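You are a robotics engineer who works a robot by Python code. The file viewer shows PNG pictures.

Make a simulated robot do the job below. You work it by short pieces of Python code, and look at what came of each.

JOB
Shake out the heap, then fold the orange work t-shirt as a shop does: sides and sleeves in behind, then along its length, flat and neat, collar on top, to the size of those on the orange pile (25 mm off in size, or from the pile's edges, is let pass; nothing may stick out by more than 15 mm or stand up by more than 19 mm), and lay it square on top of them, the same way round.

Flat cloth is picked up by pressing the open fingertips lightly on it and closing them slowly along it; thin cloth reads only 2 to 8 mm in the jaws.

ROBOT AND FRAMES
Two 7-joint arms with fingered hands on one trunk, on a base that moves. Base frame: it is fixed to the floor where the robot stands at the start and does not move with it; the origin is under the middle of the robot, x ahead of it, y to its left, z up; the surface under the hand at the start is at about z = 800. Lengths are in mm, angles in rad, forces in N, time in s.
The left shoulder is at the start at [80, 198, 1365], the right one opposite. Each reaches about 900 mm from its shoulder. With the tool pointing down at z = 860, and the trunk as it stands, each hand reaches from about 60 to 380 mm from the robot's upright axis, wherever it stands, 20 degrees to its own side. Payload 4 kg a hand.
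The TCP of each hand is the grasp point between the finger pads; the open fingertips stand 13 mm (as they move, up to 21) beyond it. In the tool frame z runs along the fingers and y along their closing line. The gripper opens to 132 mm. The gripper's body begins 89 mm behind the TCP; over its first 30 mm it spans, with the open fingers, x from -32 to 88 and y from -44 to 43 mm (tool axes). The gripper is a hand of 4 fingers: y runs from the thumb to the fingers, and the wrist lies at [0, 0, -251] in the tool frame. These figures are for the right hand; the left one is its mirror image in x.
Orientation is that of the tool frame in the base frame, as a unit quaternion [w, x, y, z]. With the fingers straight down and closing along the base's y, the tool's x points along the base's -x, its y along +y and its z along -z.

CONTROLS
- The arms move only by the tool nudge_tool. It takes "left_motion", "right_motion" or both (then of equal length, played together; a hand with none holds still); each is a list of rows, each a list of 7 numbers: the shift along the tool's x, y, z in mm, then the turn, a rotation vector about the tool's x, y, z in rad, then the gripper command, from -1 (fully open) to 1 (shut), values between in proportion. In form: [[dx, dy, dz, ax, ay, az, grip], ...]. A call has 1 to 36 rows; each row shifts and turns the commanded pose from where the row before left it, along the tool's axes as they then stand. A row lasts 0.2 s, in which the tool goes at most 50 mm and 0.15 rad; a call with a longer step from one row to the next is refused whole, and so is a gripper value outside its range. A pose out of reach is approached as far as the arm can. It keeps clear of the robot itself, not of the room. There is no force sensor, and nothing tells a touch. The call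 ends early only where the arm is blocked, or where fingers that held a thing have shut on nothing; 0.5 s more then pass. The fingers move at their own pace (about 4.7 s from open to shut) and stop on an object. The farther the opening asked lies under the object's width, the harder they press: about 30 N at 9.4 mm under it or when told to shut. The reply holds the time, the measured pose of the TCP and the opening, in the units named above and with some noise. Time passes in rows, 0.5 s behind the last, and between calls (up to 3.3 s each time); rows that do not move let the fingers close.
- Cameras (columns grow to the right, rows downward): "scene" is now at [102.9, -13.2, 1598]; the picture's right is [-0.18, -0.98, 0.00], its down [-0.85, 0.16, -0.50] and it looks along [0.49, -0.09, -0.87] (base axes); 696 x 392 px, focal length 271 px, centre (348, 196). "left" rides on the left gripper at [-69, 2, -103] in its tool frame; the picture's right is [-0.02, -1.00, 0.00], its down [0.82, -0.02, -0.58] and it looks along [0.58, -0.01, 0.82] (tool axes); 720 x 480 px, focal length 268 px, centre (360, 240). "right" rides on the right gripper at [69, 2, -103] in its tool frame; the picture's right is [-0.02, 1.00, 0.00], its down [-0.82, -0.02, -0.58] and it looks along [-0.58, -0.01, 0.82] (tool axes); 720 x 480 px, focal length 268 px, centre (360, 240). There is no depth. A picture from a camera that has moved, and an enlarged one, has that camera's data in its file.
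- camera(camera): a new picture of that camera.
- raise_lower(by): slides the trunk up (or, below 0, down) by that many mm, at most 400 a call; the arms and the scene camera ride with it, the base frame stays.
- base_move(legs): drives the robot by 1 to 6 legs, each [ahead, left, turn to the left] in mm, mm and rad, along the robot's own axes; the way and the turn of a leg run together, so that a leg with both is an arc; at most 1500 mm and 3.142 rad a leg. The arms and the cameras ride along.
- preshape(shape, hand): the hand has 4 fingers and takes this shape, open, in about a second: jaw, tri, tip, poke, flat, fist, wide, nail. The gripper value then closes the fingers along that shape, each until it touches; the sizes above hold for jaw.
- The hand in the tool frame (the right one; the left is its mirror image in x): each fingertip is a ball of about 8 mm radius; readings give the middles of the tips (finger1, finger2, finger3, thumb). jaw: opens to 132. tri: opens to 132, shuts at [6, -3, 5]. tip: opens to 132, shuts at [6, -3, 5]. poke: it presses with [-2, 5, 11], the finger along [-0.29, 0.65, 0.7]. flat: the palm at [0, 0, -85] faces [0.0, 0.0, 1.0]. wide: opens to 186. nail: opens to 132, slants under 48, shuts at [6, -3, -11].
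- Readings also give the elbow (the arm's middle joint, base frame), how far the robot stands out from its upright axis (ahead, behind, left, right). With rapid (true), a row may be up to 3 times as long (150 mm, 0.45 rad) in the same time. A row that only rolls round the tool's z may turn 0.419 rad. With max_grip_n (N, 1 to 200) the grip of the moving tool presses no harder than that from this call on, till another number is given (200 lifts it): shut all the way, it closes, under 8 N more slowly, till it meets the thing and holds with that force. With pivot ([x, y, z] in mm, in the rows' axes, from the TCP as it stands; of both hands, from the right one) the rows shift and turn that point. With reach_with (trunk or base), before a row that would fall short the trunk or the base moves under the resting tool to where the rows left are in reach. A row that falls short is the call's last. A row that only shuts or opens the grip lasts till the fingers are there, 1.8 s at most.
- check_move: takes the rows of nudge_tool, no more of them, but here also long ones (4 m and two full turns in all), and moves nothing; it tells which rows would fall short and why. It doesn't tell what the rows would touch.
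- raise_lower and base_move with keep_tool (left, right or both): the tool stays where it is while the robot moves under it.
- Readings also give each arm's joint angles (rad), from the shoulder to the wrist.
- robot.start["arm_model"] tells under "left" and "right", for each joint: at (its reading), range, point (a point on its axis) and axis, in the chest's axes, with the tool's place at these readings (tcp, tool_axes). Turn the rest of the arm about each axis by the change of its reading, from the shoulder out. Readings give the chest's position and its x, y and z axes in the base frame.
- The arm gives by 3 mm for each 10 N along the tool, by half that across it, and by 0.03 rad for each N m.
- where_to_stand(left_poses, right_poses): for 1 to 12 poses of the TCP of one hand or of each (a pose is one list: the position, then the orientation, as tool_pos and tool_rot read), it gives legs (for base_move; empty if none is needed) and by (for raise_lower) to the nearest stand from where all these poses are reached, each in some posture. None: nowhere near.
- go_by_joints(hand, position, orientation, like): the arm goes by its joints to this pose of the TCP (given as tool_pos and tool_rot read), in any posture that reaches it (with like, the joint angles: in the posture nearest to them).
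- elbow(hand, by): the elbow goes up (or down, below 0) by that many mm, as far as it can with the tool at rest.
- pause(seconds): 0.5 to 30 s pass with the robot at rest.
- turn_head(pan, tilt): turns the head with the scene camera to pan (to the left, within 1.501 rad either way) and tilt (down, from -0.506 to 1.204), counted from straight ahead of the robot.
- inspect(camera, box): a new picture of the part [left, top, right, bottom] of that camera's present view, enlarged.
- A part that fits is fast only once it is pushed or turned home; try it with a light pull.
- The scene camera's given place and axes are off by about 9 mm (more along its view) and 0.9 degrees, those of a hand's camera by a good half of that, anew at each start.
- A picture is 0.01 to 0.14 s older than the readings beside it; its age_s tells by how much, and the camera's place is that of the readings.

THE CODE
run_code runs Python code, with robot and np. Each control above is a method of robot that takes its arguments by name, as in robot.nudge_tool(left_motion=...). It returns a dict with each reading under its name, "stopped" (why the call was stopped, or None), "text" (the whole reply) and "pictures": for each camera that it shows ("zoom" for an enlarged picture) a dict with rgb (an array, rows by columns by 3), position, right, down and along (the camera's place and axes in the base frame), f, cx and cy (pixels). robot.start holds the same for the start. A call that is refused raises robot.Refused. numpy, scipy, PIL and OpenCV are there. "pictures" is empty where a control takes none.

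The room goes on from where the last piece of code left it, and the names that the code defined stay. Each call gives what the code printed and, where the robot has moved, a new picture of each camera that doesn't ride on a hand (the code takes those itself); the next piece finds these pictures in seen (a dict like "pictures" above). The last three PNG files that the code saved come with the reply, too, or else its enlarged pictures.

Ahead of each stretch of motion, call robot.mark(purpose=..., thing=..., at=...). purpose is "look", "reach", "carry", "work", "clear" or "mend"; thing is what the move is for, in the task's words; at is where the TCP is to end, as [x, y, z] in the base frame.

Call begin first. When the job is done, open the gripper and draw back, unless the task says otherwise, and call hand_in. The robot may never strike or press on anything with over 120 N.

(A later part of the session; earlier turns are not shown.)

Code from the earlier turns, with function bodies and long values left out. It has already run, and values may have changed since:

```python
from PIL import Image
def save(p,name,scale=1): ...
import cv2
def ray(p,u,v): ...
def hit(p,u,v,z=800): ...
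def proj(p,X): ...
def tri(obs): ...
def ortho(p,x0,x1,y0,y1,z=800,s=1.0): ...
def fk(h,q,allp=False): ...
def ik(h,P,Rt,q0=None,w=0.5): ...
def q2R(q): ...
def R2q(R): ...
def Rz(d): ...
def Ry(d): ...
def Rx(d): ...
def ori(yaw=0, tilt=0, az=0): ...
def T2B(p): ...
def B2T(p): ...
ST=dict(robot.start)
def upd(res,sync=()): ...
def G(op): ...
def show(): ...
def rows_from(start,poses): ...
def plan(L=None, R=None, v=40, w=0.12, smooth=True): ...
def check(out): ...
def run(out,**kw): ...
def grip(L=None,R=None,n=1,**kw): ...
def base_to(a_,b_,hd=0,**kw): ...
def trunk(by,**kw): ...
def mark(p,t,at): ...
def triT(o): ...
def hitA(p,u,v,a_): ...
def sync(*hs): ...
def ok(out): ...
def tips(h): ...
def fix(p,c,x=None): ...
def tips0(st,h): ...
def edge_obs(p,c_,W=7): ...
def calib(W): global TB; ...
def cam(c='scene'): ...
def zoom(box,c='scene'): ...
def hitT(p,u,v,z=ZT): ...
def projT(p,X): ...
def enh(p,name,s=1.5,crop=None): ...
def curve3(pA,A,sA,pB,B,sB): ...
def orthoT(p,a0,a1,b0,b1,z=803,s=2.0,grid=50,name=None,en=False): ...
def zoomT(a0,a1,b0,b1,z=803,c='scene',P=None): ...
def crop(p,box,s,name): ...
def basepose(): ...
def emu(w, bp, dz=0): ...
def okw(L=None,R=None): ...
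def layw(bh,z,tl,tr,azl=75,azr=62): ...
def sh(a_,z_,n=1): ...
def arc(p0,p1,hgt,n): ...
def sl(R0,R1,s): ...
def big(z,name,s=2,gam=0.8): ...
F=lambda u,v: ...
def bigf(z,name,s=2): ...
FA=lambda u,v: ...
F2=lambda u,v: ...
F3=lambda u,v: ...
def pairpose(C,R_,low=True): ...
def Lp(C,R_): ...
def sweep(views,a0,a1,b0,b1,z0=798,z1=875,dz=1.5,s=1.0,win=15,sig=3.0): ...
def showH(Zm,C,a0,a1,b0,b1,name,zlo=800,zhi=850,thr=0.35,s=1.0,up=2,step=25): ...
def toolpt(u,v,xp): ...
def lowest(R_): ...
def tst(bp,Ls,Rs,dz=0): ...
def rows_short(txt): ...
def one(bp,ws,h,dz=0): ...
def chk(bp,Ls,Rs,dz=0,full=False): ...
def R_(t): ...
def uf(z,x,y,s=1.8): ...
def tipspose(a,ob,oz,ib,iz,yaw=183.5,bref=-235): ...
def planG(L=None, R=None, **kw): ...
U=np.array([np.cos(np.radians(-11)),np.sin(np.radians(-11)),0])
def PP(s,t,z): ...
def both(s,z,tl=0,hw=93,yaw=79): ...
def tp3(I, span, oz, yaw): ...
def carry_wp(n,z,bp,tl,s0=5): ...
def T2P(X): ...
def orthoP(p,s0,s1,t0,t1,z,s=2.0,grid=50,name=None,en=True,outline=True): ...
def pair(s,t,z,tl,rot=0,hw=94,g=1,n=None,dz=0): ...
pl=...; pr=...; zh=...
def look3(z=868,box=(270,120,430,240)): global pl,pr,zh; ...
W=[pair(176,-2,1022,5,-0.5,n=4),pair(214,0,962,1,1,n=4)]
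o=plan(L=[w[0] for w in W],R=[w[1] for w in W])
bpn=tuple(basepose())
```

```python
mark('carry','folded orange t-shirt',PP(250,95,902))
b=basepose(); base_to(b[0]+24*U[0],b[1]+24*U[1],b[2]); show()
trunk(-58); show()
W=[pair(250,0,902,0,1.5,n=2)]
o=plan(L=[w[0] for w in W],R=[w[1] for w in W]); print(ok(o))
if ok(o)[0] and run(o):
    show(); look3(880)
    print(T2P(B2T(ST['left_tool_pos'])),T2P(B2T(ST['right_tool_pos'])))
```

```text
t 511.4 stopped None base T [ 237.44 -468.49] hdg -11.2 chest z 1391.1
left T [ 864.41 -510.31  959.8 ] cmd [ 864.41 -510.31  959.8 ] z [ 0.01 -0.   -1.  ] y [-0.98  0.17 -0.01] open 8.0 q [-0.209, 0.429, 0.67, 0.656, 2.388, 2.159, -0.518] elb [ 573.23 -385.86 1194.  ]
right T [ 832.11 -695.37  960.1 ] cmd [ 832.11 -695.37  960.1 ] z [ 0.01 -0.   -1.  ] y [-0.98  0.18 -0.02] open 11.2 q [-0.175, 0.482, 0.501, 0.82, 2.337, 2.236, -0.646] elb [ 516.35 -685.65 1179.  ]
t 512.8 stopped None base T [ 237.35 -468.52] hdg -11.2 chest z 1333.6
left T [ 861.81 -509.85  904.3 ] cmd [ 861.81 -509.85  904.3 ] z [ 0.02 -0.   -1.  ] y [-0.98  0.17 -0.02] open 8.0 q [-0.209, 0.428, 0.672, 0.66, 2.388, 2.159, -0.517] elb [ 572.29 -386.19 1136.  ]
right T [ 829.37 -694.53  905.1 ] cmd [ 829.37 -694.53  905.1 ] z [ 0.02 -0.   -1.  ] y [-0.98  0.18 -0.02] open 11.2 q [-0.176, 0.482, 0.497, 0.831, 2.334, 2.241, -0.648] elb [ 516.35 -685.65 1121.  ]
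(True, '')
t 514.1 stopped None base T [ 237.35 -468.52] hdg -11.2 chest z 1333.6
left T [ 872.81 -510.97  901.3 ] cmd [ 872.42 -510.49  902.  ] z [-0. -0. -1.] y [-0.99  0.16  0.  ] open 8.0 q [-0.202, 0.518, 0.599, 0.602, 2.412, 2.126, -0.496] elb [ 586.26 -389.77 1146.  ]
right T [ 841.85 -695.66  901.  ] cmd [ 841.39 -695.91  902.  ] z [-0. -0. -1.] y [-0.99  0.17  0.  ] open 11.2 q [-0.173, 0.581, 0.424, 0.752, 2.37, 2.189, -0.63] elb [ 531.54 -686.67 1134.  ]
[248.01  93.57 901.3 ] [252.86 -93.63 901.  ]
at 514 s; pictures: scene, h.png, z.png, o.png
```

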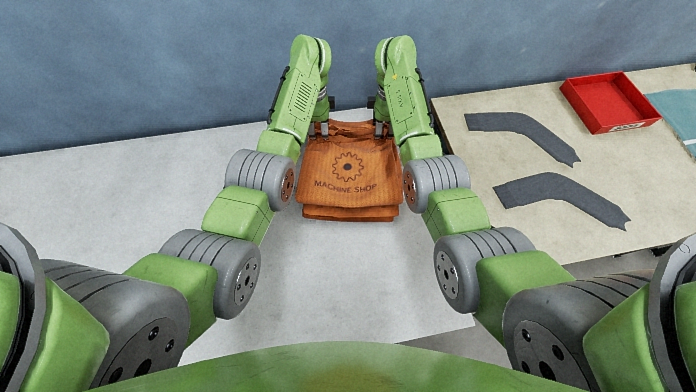

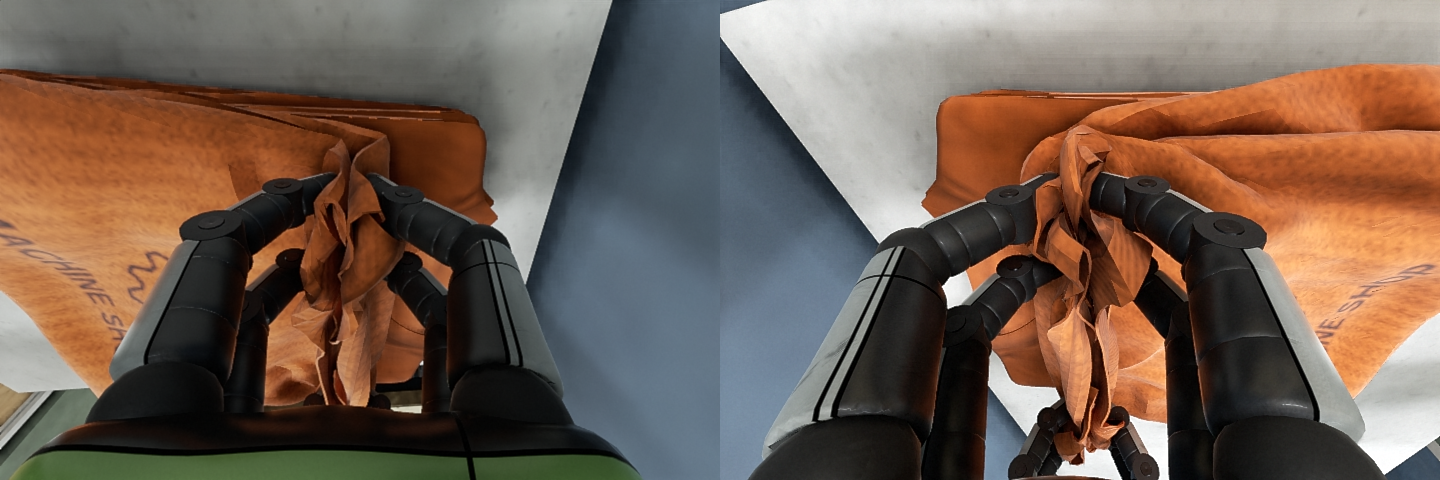

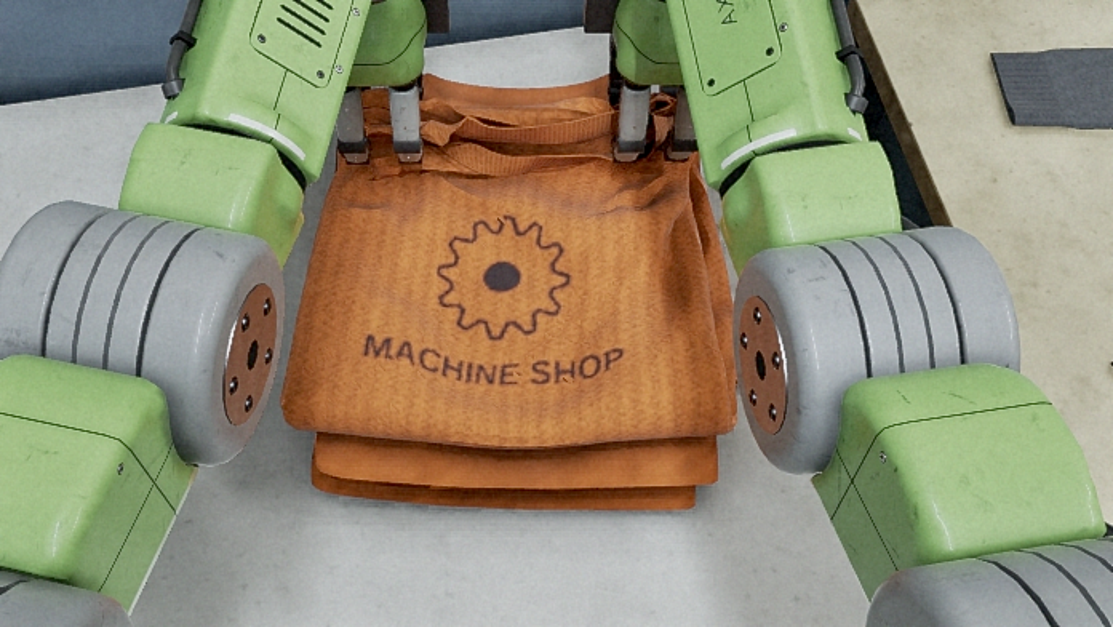

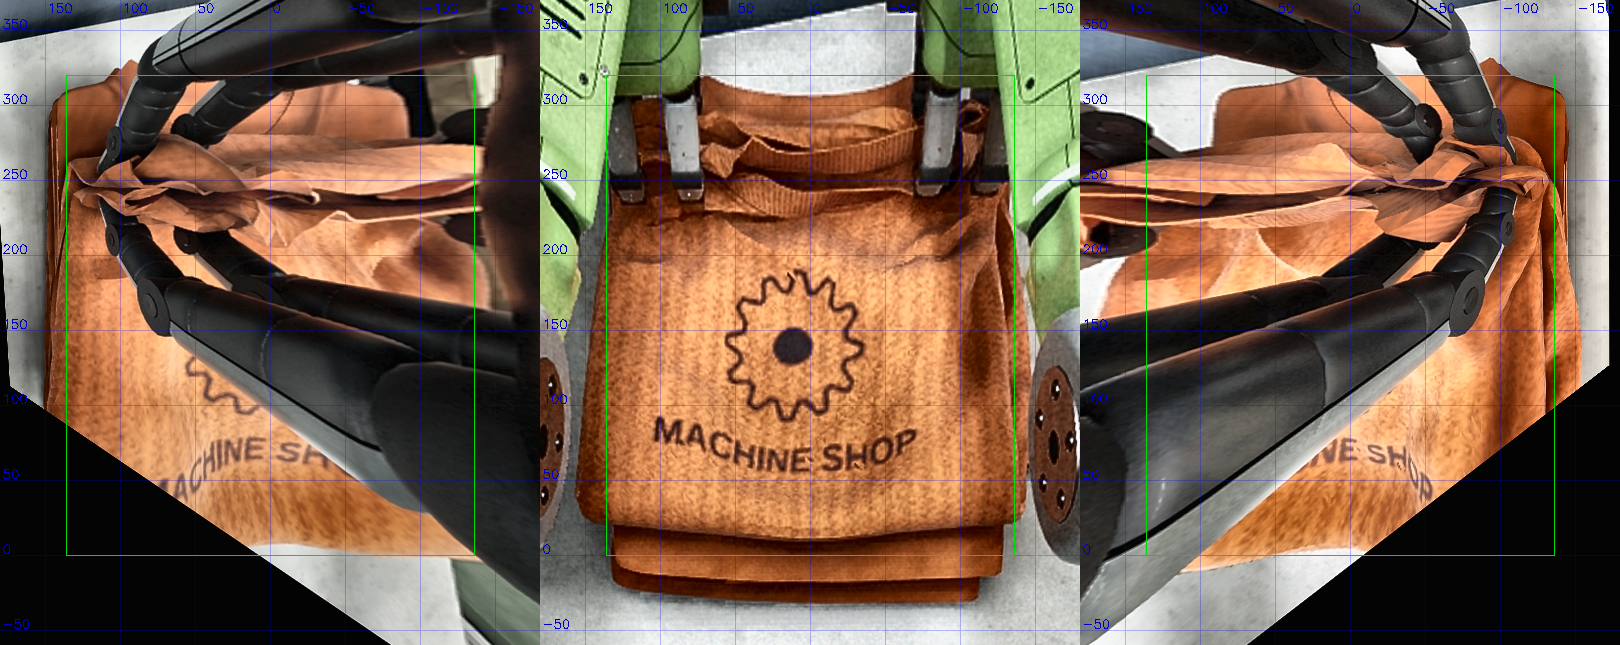

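```python
sync()
for s_end in (290,284,278):
    W=[pair(250,0,904,0,1.5,g=G(70),n=5),pair(258,0,906,0,1.5,g=G(76),n=5),pair(s_end,0,910,0,1.5,g=G(80),n=5),pair(s_end+2,0,950,4,1.5,g=G(80),n=3),pair(s_end-10,0,985,8,1.5,g=G(80),n=2)]
    o=plan(L=[w[0] for w in W],R=[w[1] for w in W]); r=ok(o); print(s_end,r)
    if r[0]: break
if r[0]:
    mark('clear','folded orange t-shirt',W[-1][0][0])
    run(o,max_grip_n=200); show(); look3(880)
```

```text
290 (True, '')
t 519.5 stopped None base T [ 237.35 -468.52] hdg -11.2 chest z 1333.6
left T [ 901.21 -515.2   985.5 ] cmd [ 901.87 -516.22  985.  ] z [ 0.14 -0.03 -0.99] y [-0.98  0.17 -0.14] open 79.8 q [-0.204, 0.496, 0.754, 0.665, 2.32, 2.22, -0.564] elb [ 587.54 -390.38 1167.  ]
right T [ 869.63 -702.01  985.2 ] cmd [ 870.84 -701.64  985.  ] z [ 0.13 -0.02 -0.99] y [-0.98  0.17 -0.14] open 77.7 q [-0.169, 0.564, 0.576, 0.82, 2.286, 2.297, -0.703] elb [ 535.98 -687.23 1154.  ]
at 520 s; pictures: scene, h.png, z.png, o.png
```

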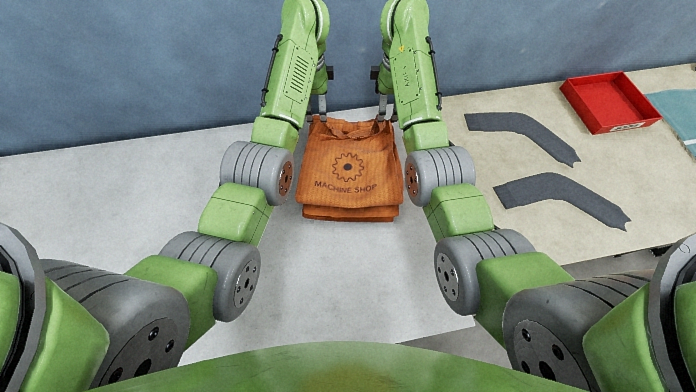

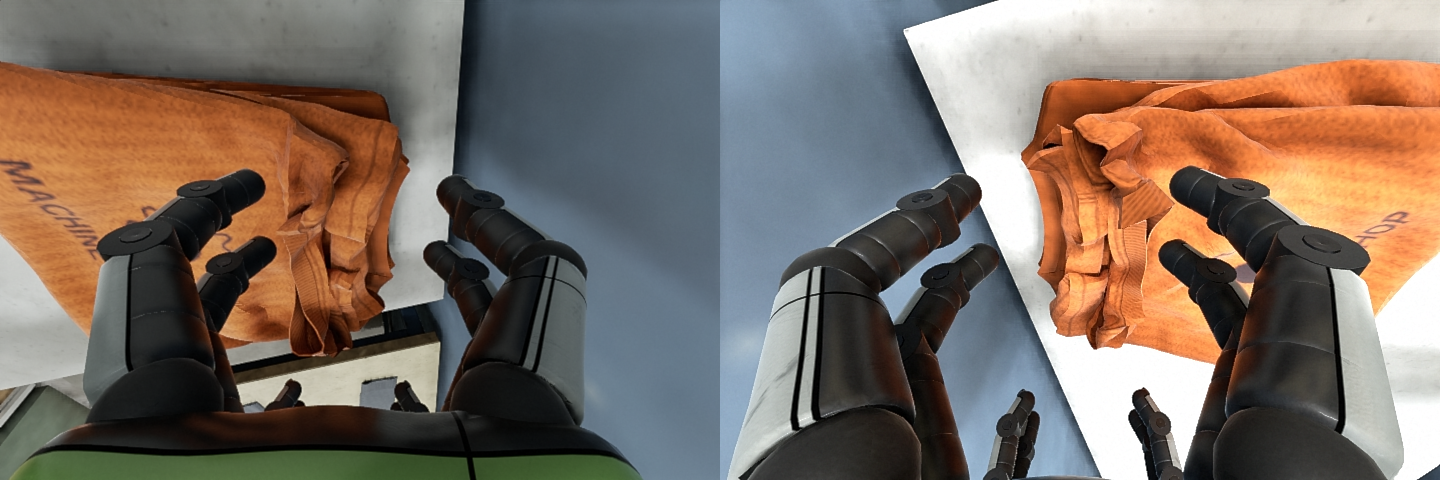

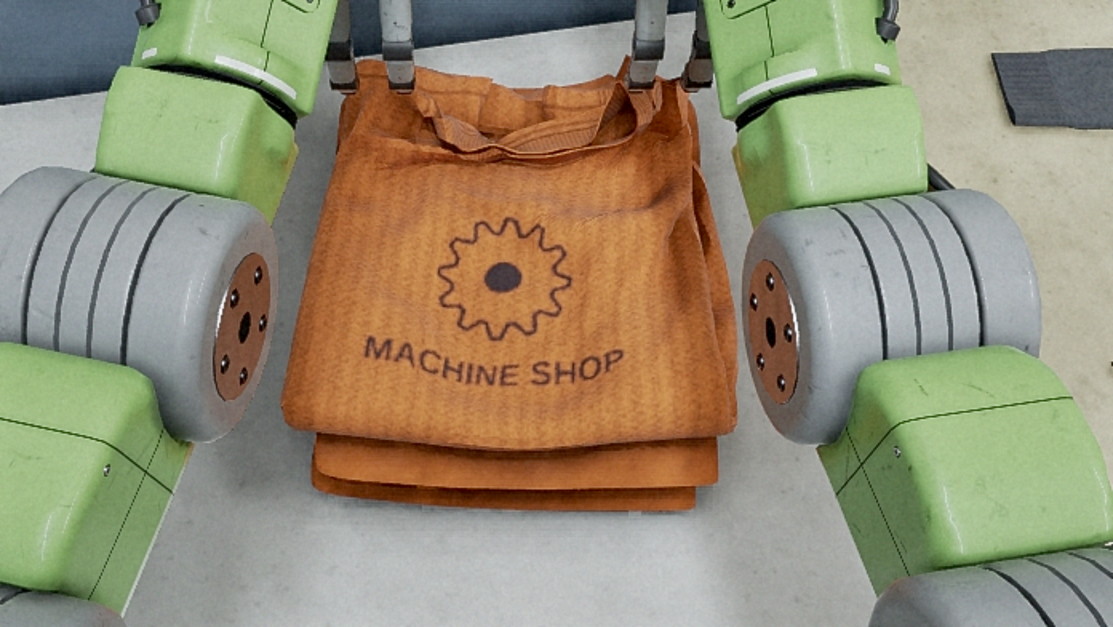

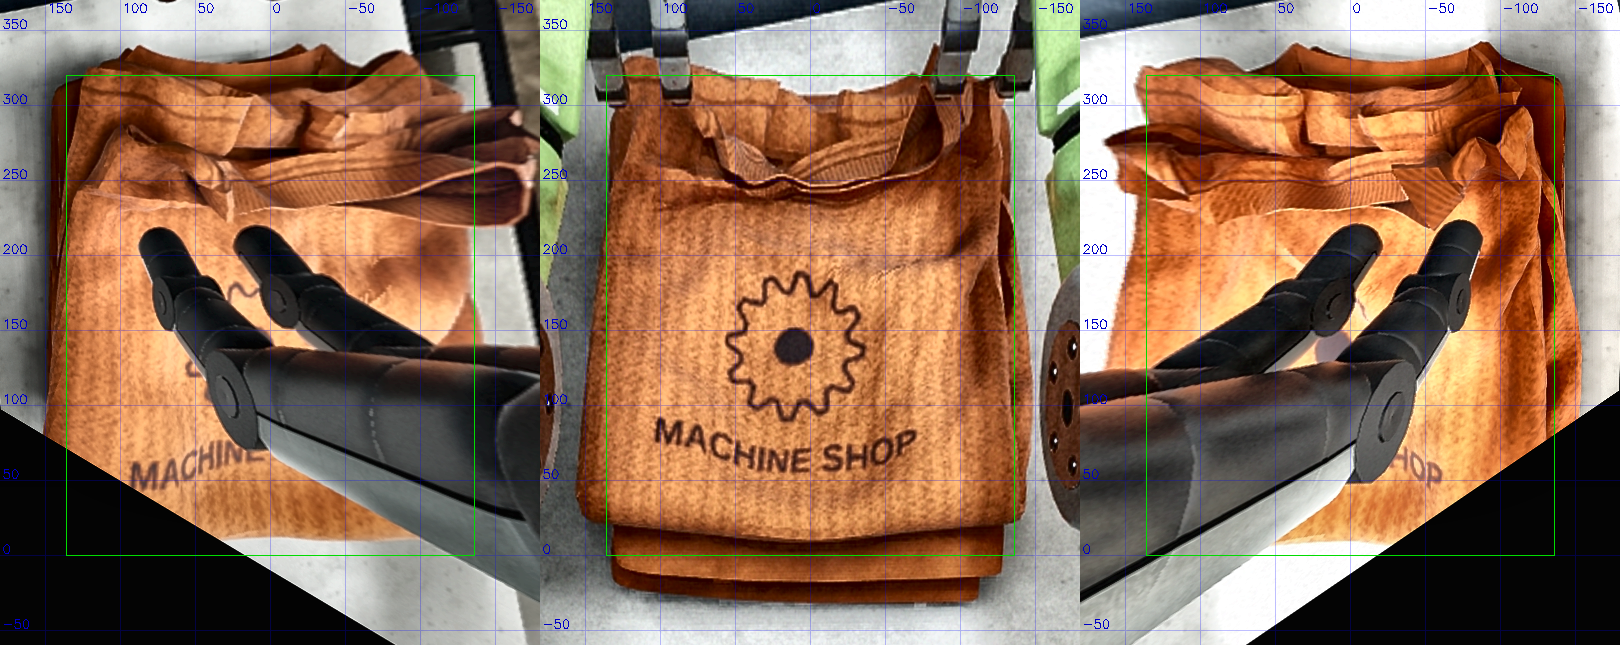

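```python
zl=zoom([230,90,450,370],'left'); zr=zoom([270,90,490,370],'right')
bigf(zl,'l.png',1.9); bigf(zr,'r.png',1.9)
zs=zoom([300,100,410,160]); big(zs,'z.png',1.9)
for q in (zl,zr,zs): print(T2P(B2T(q['position'])),q['rgb'].shape)
```

```text
[ 262.68  166.18 1095.59] (480, 720, 3)
[ 265.98 -159.28 1085.13] (480, 720, 3)
[-279.04   15.77 1558.65] (392, 696, 3)
at 520 s; pictures: l.png, r.png, z.png
```

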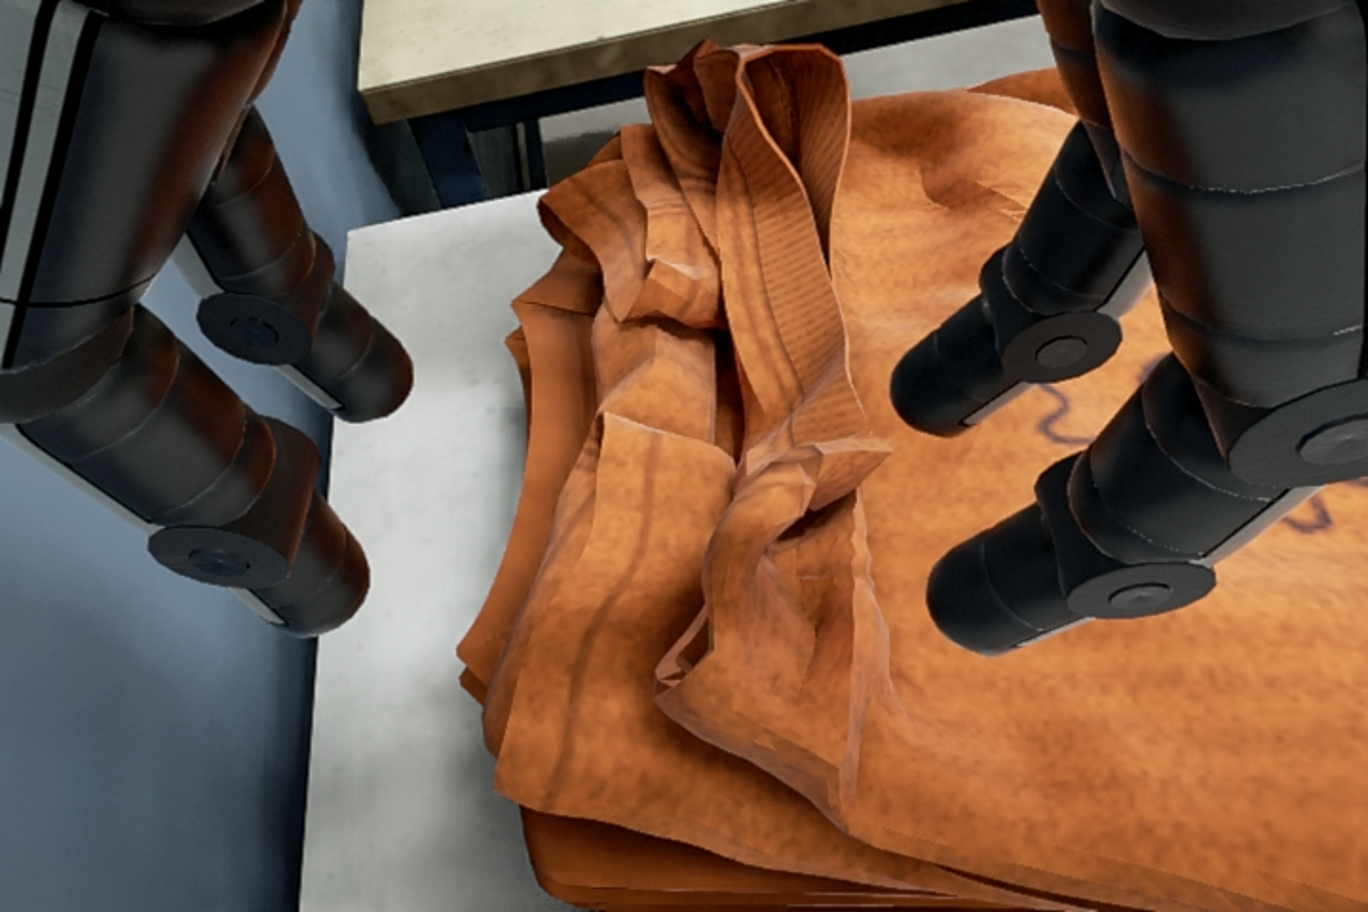

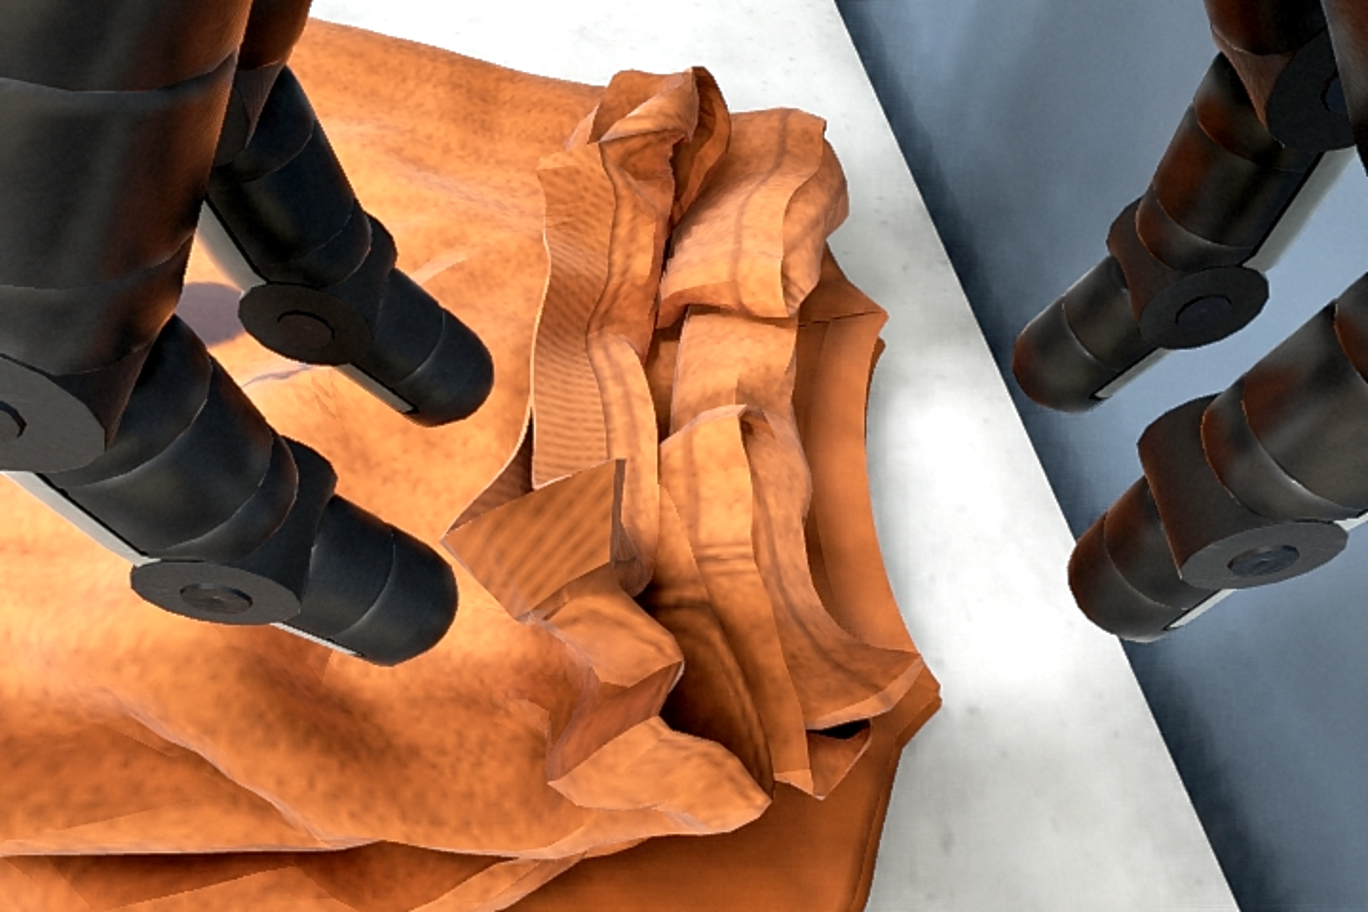

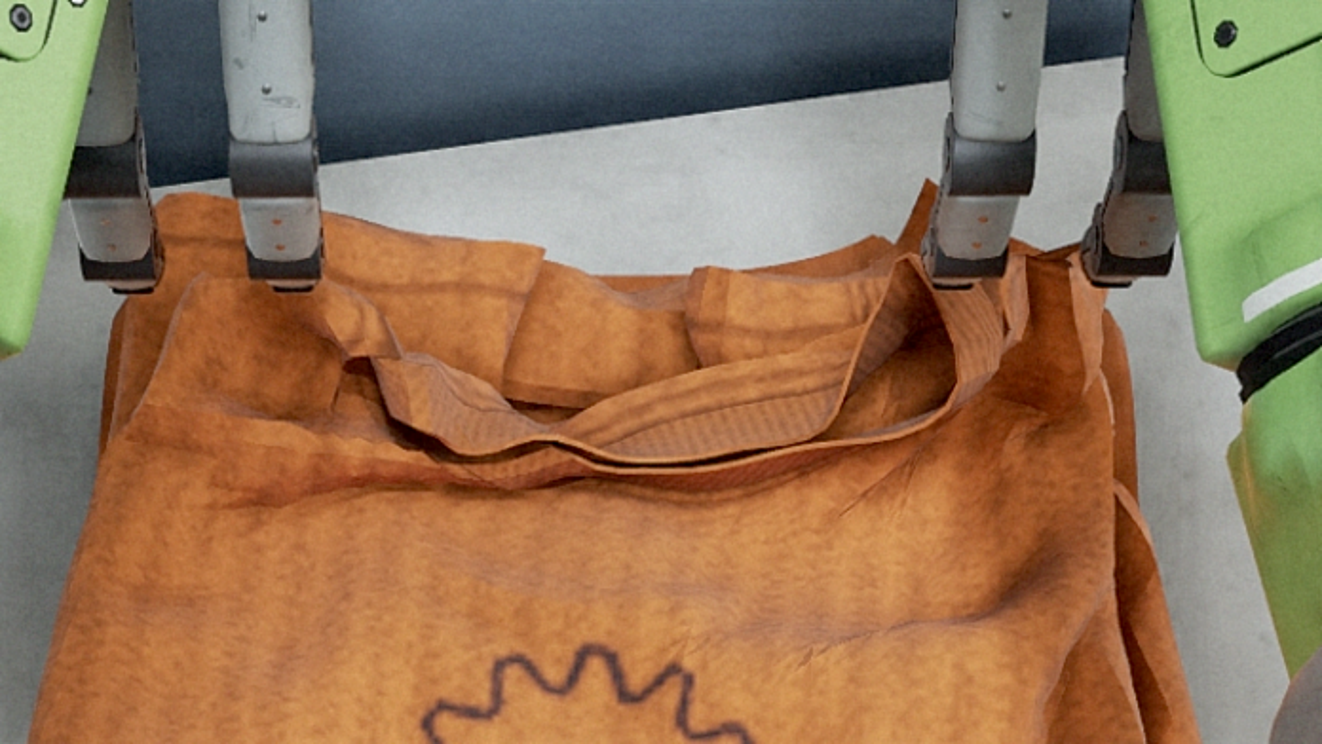

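```python
def sweepP(views,s0,s1,t0,t1,z0=850,z1=935,dz=1.5,s=1.0,win=15,sig=3.0):
    zs=np.arange(z0,z1,dz); S=[]
    for z in zs:
        H=[];M=[]
        for p in views:
            im=orthoP(p,s0,s1,t0,t1,z,s,grid=0,en=False).astype('float32')
            m=((im[...,0]-im[...,2])>0.28*im[...,0])&(im[...,0]>35); g=np.log(im[...,1]+im[...,0]*0.5+8)
            mf=m.astype('float32'); lo=cv2.GaussianBlur(g*mf,(0,0),sig*s)/(cv2.GaussianBlur(mf,(0,0),sig*s)+1e-6)
            h=cv2.GaussianBlur((g-lo)*mf,(0,0),0.8*s); H.append(h); M.append(mf)
        num=0;den=0; k=(int(win*s)|1,)*2
        for i in range(len(H)):
            for j in range(i+1,len(H)):
                mm=M[i]*M[j]; c=cv2.blur(H[i]*H[j]*mm,k)/np.sqrt(cv2.blur(H[i]**2*mm,k)*cv2.blur(H[j]**2*mm,k)+1e-10)
                w=(cv2.blur(mm,k)>0.6).astype('float32'); num=num+np.nan_to_num(c)*w; den=den+w
        S.append(num/np.maximum(den,1))
    S=np.array([cv2.GaussianBlur(x.astype('float32'),(0,0),2*s) for x in S])
    return zs[S.argmax(0)],S.max(0)
def showP(Zm,C,s0,s1,t0,t1,name,thr=0.3,s=1.0,up=3,step=20):
    # numbers: height over the pile's top (855)
    showH(Zm-55,C,s0,s1,t0,t1,name,800,860,thr,s,up,step)
def tP(*o):
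    X,e=triT(list(o)); return T2P(X).round(0),e
F=lambda z,x,y: uf(z,x,y,1.9); Hd=lambda x,y:(zs,x/1.9,y/1.9)
print('R collar tip',tP(F(zl,850,75),F(zr,443,541),Hd(955,400)))
print('R collar back corner',tP(F(zl,740,62),F(zr,617,460),Hd(910,255)))
print('L collar tip',tP(F(zl,891,451),F(zr,538,172),Hd(390,415)))
print('L shoulder corner',tP(F(zl,655,700),Hd(203,272)))
print('L hem flap inner',tP(F(zl,603,412),F(zr,785,317),Hd(545,248)))
print('R hem flap inner',tP(F(zl,622,320),F(zr,745,406),Hd(703,267)))
print('L hem corner',tP(F(zl,497,790),F(zr,824,120),Hd(165,195)))
print('R hem horn',tP(F(zl,540,203),F(zr,920,655),Hd(930,180)))
print('R shoulder',tP(F(zl,648,68),F(zr,770,800),Hd(1075,250)))
Zm,C=sweepP([zl,zr,zs],150,350,-160,160,win=13)
showP(Zm,C,150,350,-160,160,'H.png',0.25,1.0,4,15)
```

```text
R collar tip (array([228., -80., 927.]), array([1. , 0.7, 0.7]))
R collar back corner (array([260., -69., 942.]), array([0.2, 0.6, 0.7]))
L collar tip (array([229.,  53., 914.]), array([1.9, 3.8, 4.6]))
L shoulder corner (array([284., 107., 904.]), array([0.4, 0.4]))
L hem flap inner (array([304.,  20., 892.]), array([0.8, 0.4, 0.5]))
R hem flap inner (array([296., -18., 893.]), array([4.5, 4.6, 4.3]))
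L hem corner (array([322., 122., 890.]), array([1.9, 0.6, 2.1]))
R hem horn (array([336., -82., 885.]), array([1.4, 1.2, 1.3]))
R shoulder (array([ 294., -119.,  908.]), array([1.7, 2.2, 3. ]))
at 520 s; pictures: H.png
```

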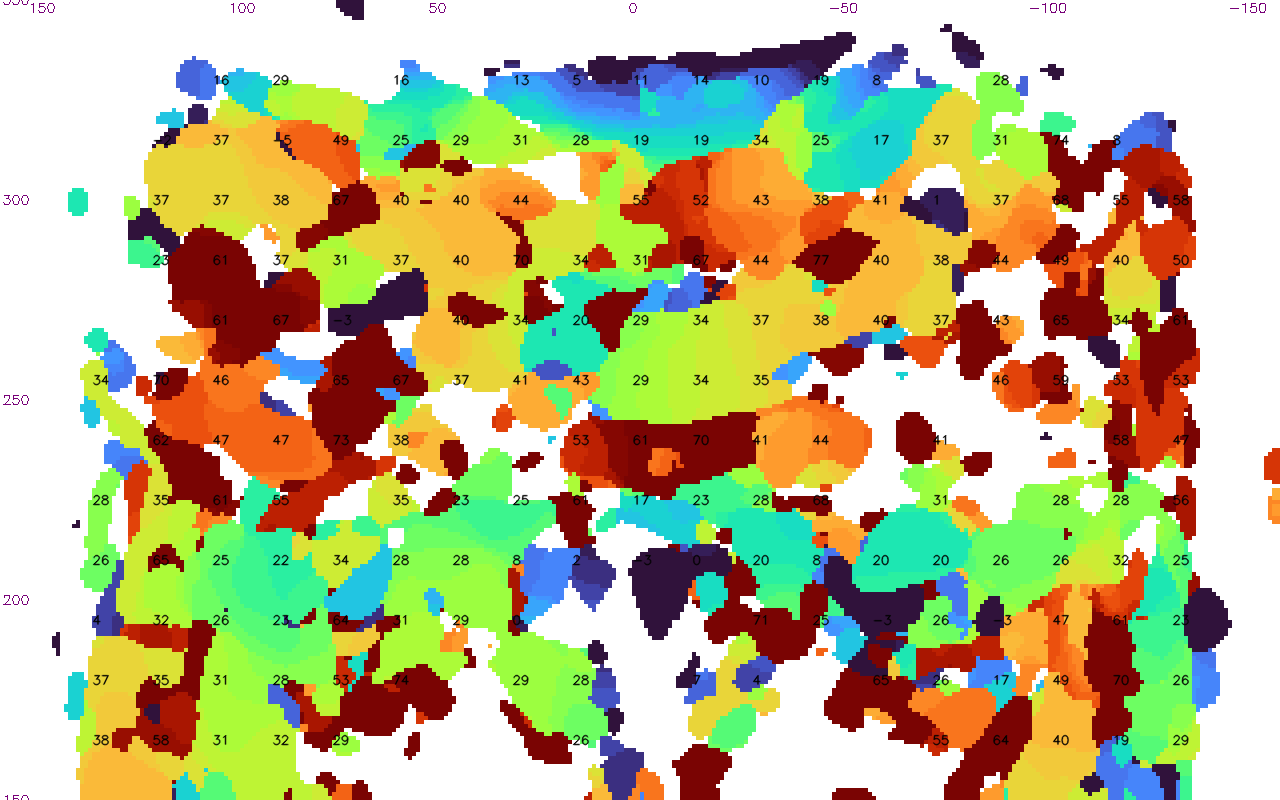

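```python
def tpP(s,t,z,span,oz,rot=0):
    return tp3(PP(s,t,z),span,oz,79+rot)
sync()
Ls=[tpP(299,86,940,88,936)+(3,),tpP(299,86,895,88,891)+(4,),tpP(298,86,895,52,893)+(7,)]
Rs=[tpP(300,-86,945,94,941)+(3,),tpP(300,-86,895,94,891)+(4,),tpP(298,-86,895,52,893)+(7,)]
o=planG(L=Ls,R=Rs,smooth=False); print(ok(o))
print(okw(L=Ls+[tpP(295,86,897,22,894)],R=Rs+[tpP(295,-86,897,22,894)]))
bpn=tuple(basepose())
def B_(d): return (bpn[0]+d*U[0],bpn[1]+d*U[1],bpn[2])
def cw(W,d=0,dz=0): return chk(B_(d),[w[0] for w in W],[w[1] for w in W],dz)
hw=86
print('lift',cw([pair(270,0,920,5,hw=hw),pair(200,0,985,10,hw=hw),pair(150,0,1030,15,hw=hw)]))
for d in (0,-30,-60):
    print('top',d,cw([pair(150,0,1030,15,hw=hw),pair(70,0,1100,18,hw=hw),pair(25,0,1140,20,hw=hw),pair(5,0,1165,24,hw=hw)],d,96))
for d in (0,20):
  for dz in (0,-50):
    print('end',d,dz,[ (tl,cw([pair(240,0,950,0,hw=hw),pair(290,0,905,tl,hw=hw)],d,dz)) for tl in (0,-10,-20)])
```

```text
(True, '')
(True, '')
lift ok
top 0 ok
top -30 ok
top -60 ok
end 0 0 [(0, 'ok'), (-10, 'L[2|the arm is stretched|15,0.04] R[2|the arm is stretched|14,0.04] '), (-20, 'L[2|the arm is stretched|31,0.17] R[2|the arm is stretched|30,0.16] ')]
end 0 -50 [(0, 'ok'), (-10, 'L[2|the arm is stretched|8,0.02] R[2|the arm is stretched|6,0.02] '), (-20, 'L[2|the arm is stretched|28,0.16] R[2|the arm is stretched|27,0.14] ')]
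end 20 0 [(0, 'ok'), (-10, 'L[2|the arm is stretched|4,0.02] '), (-20, 'L[2|the arm is stretched|22,0.10] R[2|the arm is stretched|21,0.10] ')]
end 20 -50 [(0, 'ok'), (-10, 'ok'), (-20, 'L[2|the arm is stretched|18,0.09] R[2|the arm is stretched|17,0.09] ')]
at 520 s; pictures: scene
```

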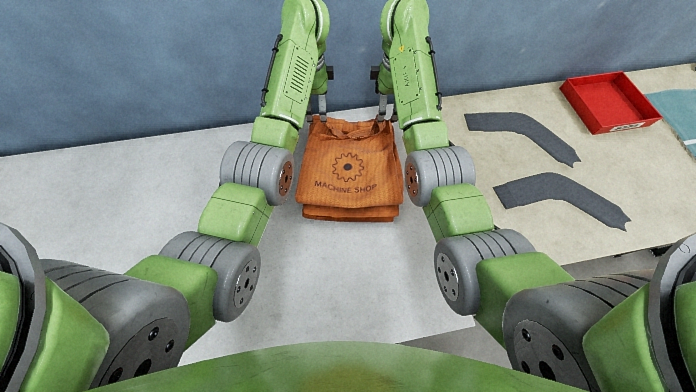

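```python
for h in o:
    for k in range(3): o[h][k][2]=o[h][2][2]
mark('mend','shoulders of the folded t-shirt',Ls[-1][0])
run(o); show()
for h in ('left','right'): print([T2P(B2T(t)).round(0) for t in tips(h)])
zl=zoom([200,110,520,350],'left'); zr=zoom([200,110,520,350],'right')
bigf(zl,'l.png',1.8); bigf(zr,'r.png',1.8)
zs=zoom([290,100,420,230]); big(zs,'z.png',1.8)
```

```text
t 523.1 stopped None base T [ 237.35 -468.52] hdg -11.2 chest z 1333.6
left T [ 894.78 -522.54  898.7 ] cmd [ 894.74 -522.95  899.  ] z [ 0.04 -0.01 -1.  ] y [-0.98  0.19 -0.04] open 37.1 q [-0.211, 0.62, 0.483, 0.579, 2.463, 2.011, -0.449] elb [ 598.73 -398.11 1154.  ]
right T [ 862.07 -692.27  899.1 ] cmd [ 861.92 -691.79  899.  ] z [ 0.04 -0.01 -1.  ] y [-0.98  0.19 -0.05] open 30.1 q [-0.183, 0.642, 0.354, 0.738, 2.426, 2.08, -0.532] elb [ 540.04 -683.69 1138.  ]
[array([245., 105., 891.]), array([244.,  68., 892.]), array([299.,  68., 894.]), array([298., 106., 894.])]
[array([ 255., -105.,  897.]), array([256., -68., 896.]), array([289., -69., 896.]), array([ 292., -105.,  897.])]
at 523 s; pictures: scene, l.png, r.png, z.png
```

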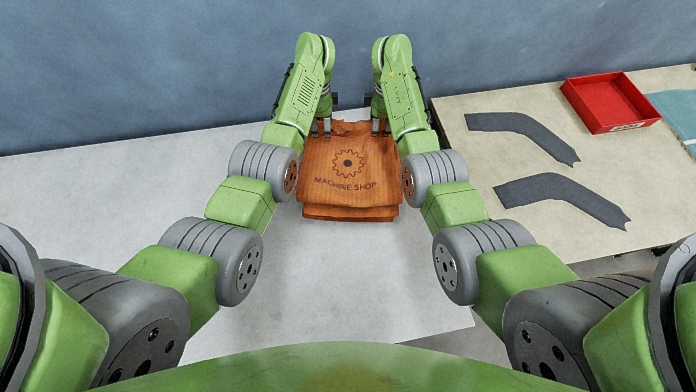

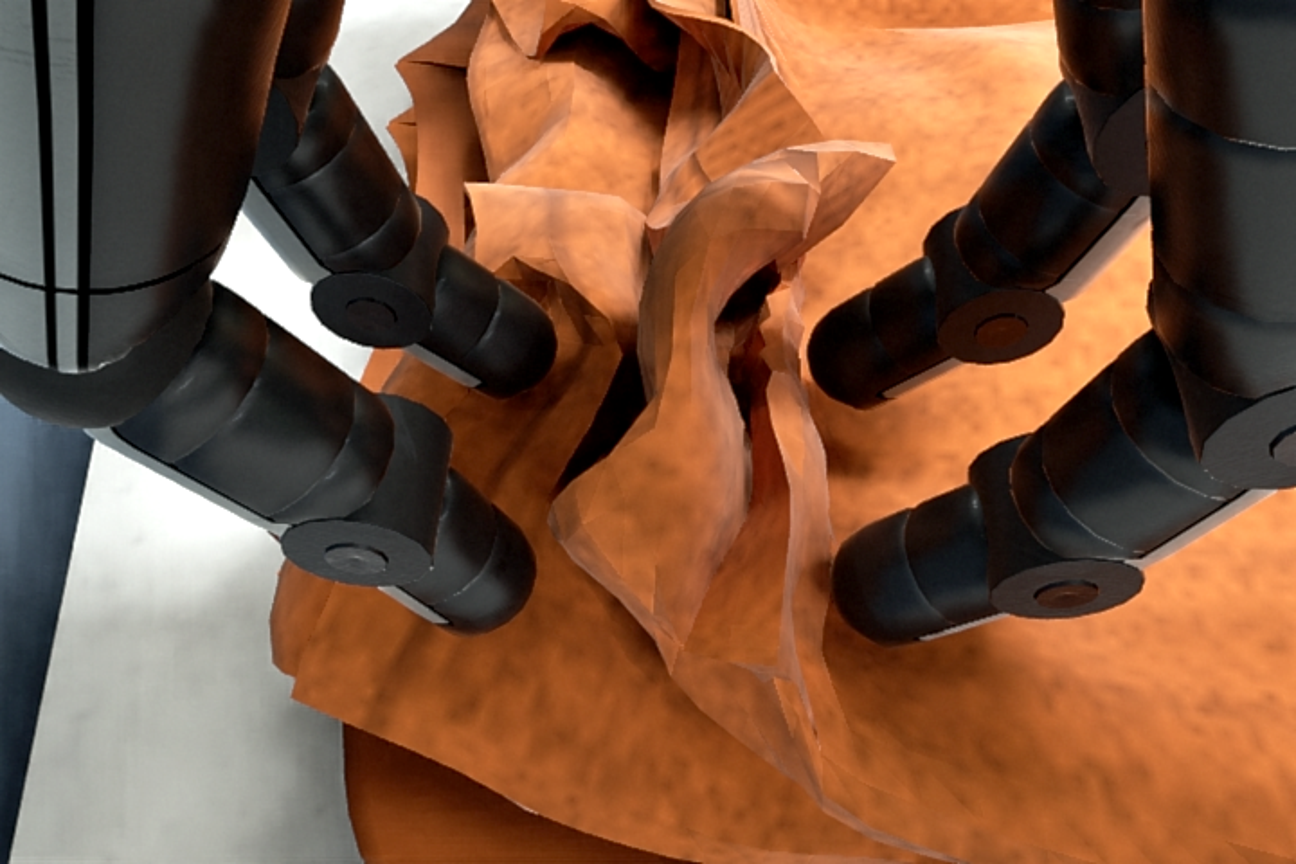

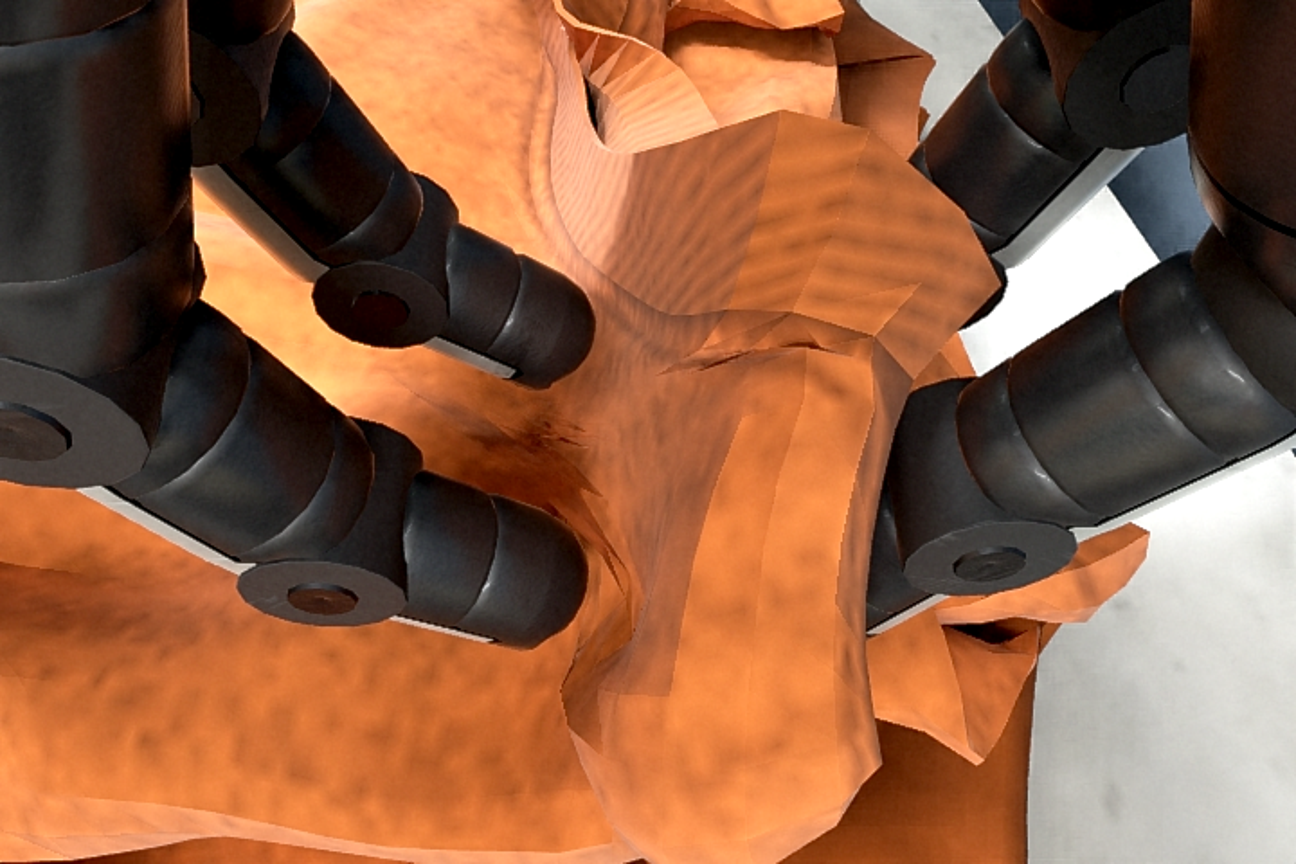

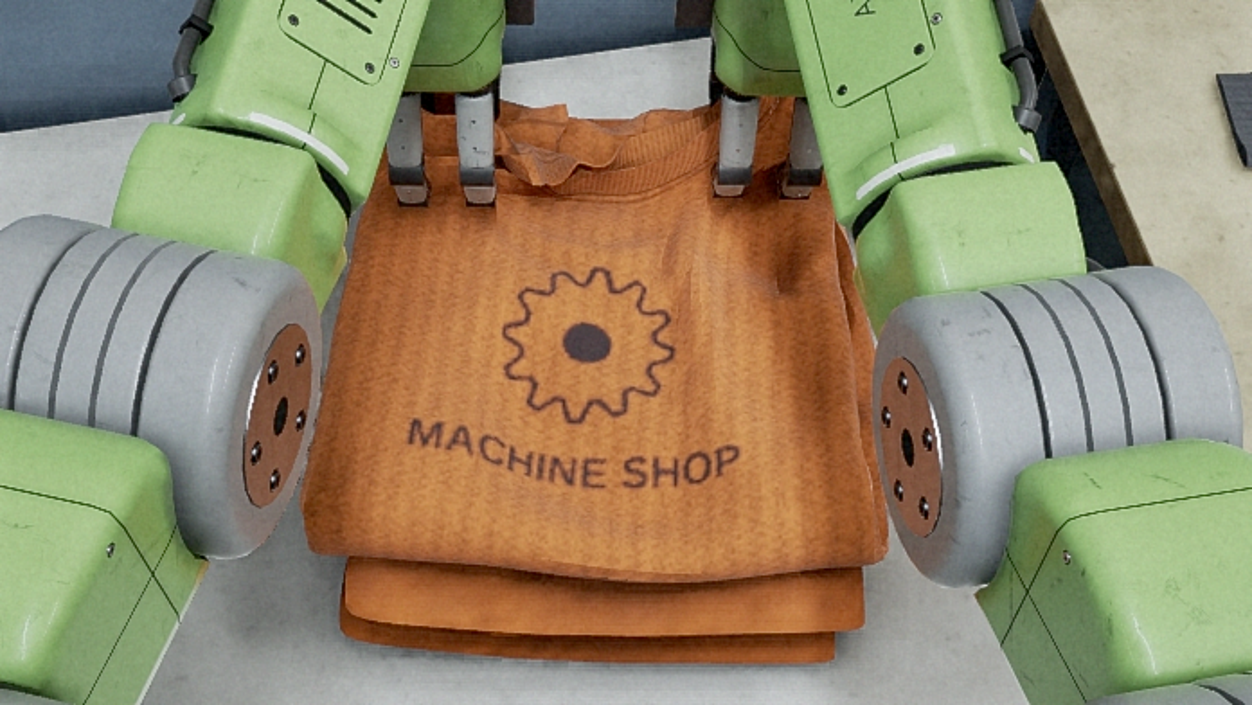

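```python
Ls=[tpP(299,86,930,56,927)+(3,),tpP(299,86,930,38,928)+(4,),tpP(298,86,900,38,898)+(3,),tpP(296,86,898,26,896)+(3,)]
o=planG(L=Ls,smooth=False); print(ok(o))
if ok(o)[0]:
    mark('mend','shoulders of the folded t-shirt',Ls[-1][0])
    run(o); show()
    for h in ('left','right'): print([T2P(B2T(t)).round(0) for t in tips(h)])
    zl=zoom([200,110,520,350],'left'); zr=zoom([200,110,520,350],'right')
    bigf(zl,'l.png',1.8); bigf(zr,'r.png',1.8)
```

```text
(True, '')
t 526.4 stopped None base T [ 237.35 -468.52] hdg -11.2 chest z 1333.6
left T [ 905.74 -525.37  901.4 ] cmd [ 905.37 -525.01  901.99] z [ 0.08 -0.01 -1.  ] y [-0.98  0.19 -0.08] open 12.6 q [-0.211, 0.642, 0.456, 0.592, 2.478, 1.967, -0.424] elb [ 600.95 -398.39 1155.  ]
right T [ 862.83 -692.32  898.8 ] cmd [ 861.92 -691.79  899.  ] z [ 0.04 -0.01 -1.  ] y [-0.98  0.19 -0.05] open 23.8 q [-0.183, 0.646, 0.351, 0.735, 2.428, 2.077, -0.531] elb [ 540.37 -684.63 1139.  ]
[array([277., 104., 898.]), array([278.,  68., 900.]), array([288.,  67., 901.]), array([292., 104., 900.])]
[array([ 254., -104.,  893.]), array([255., -68., 893.]), array([292., -69., 894.]), array([ 293., -105.,  895.])]
at 526 s; pictures: scene, l.png, r.png
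```

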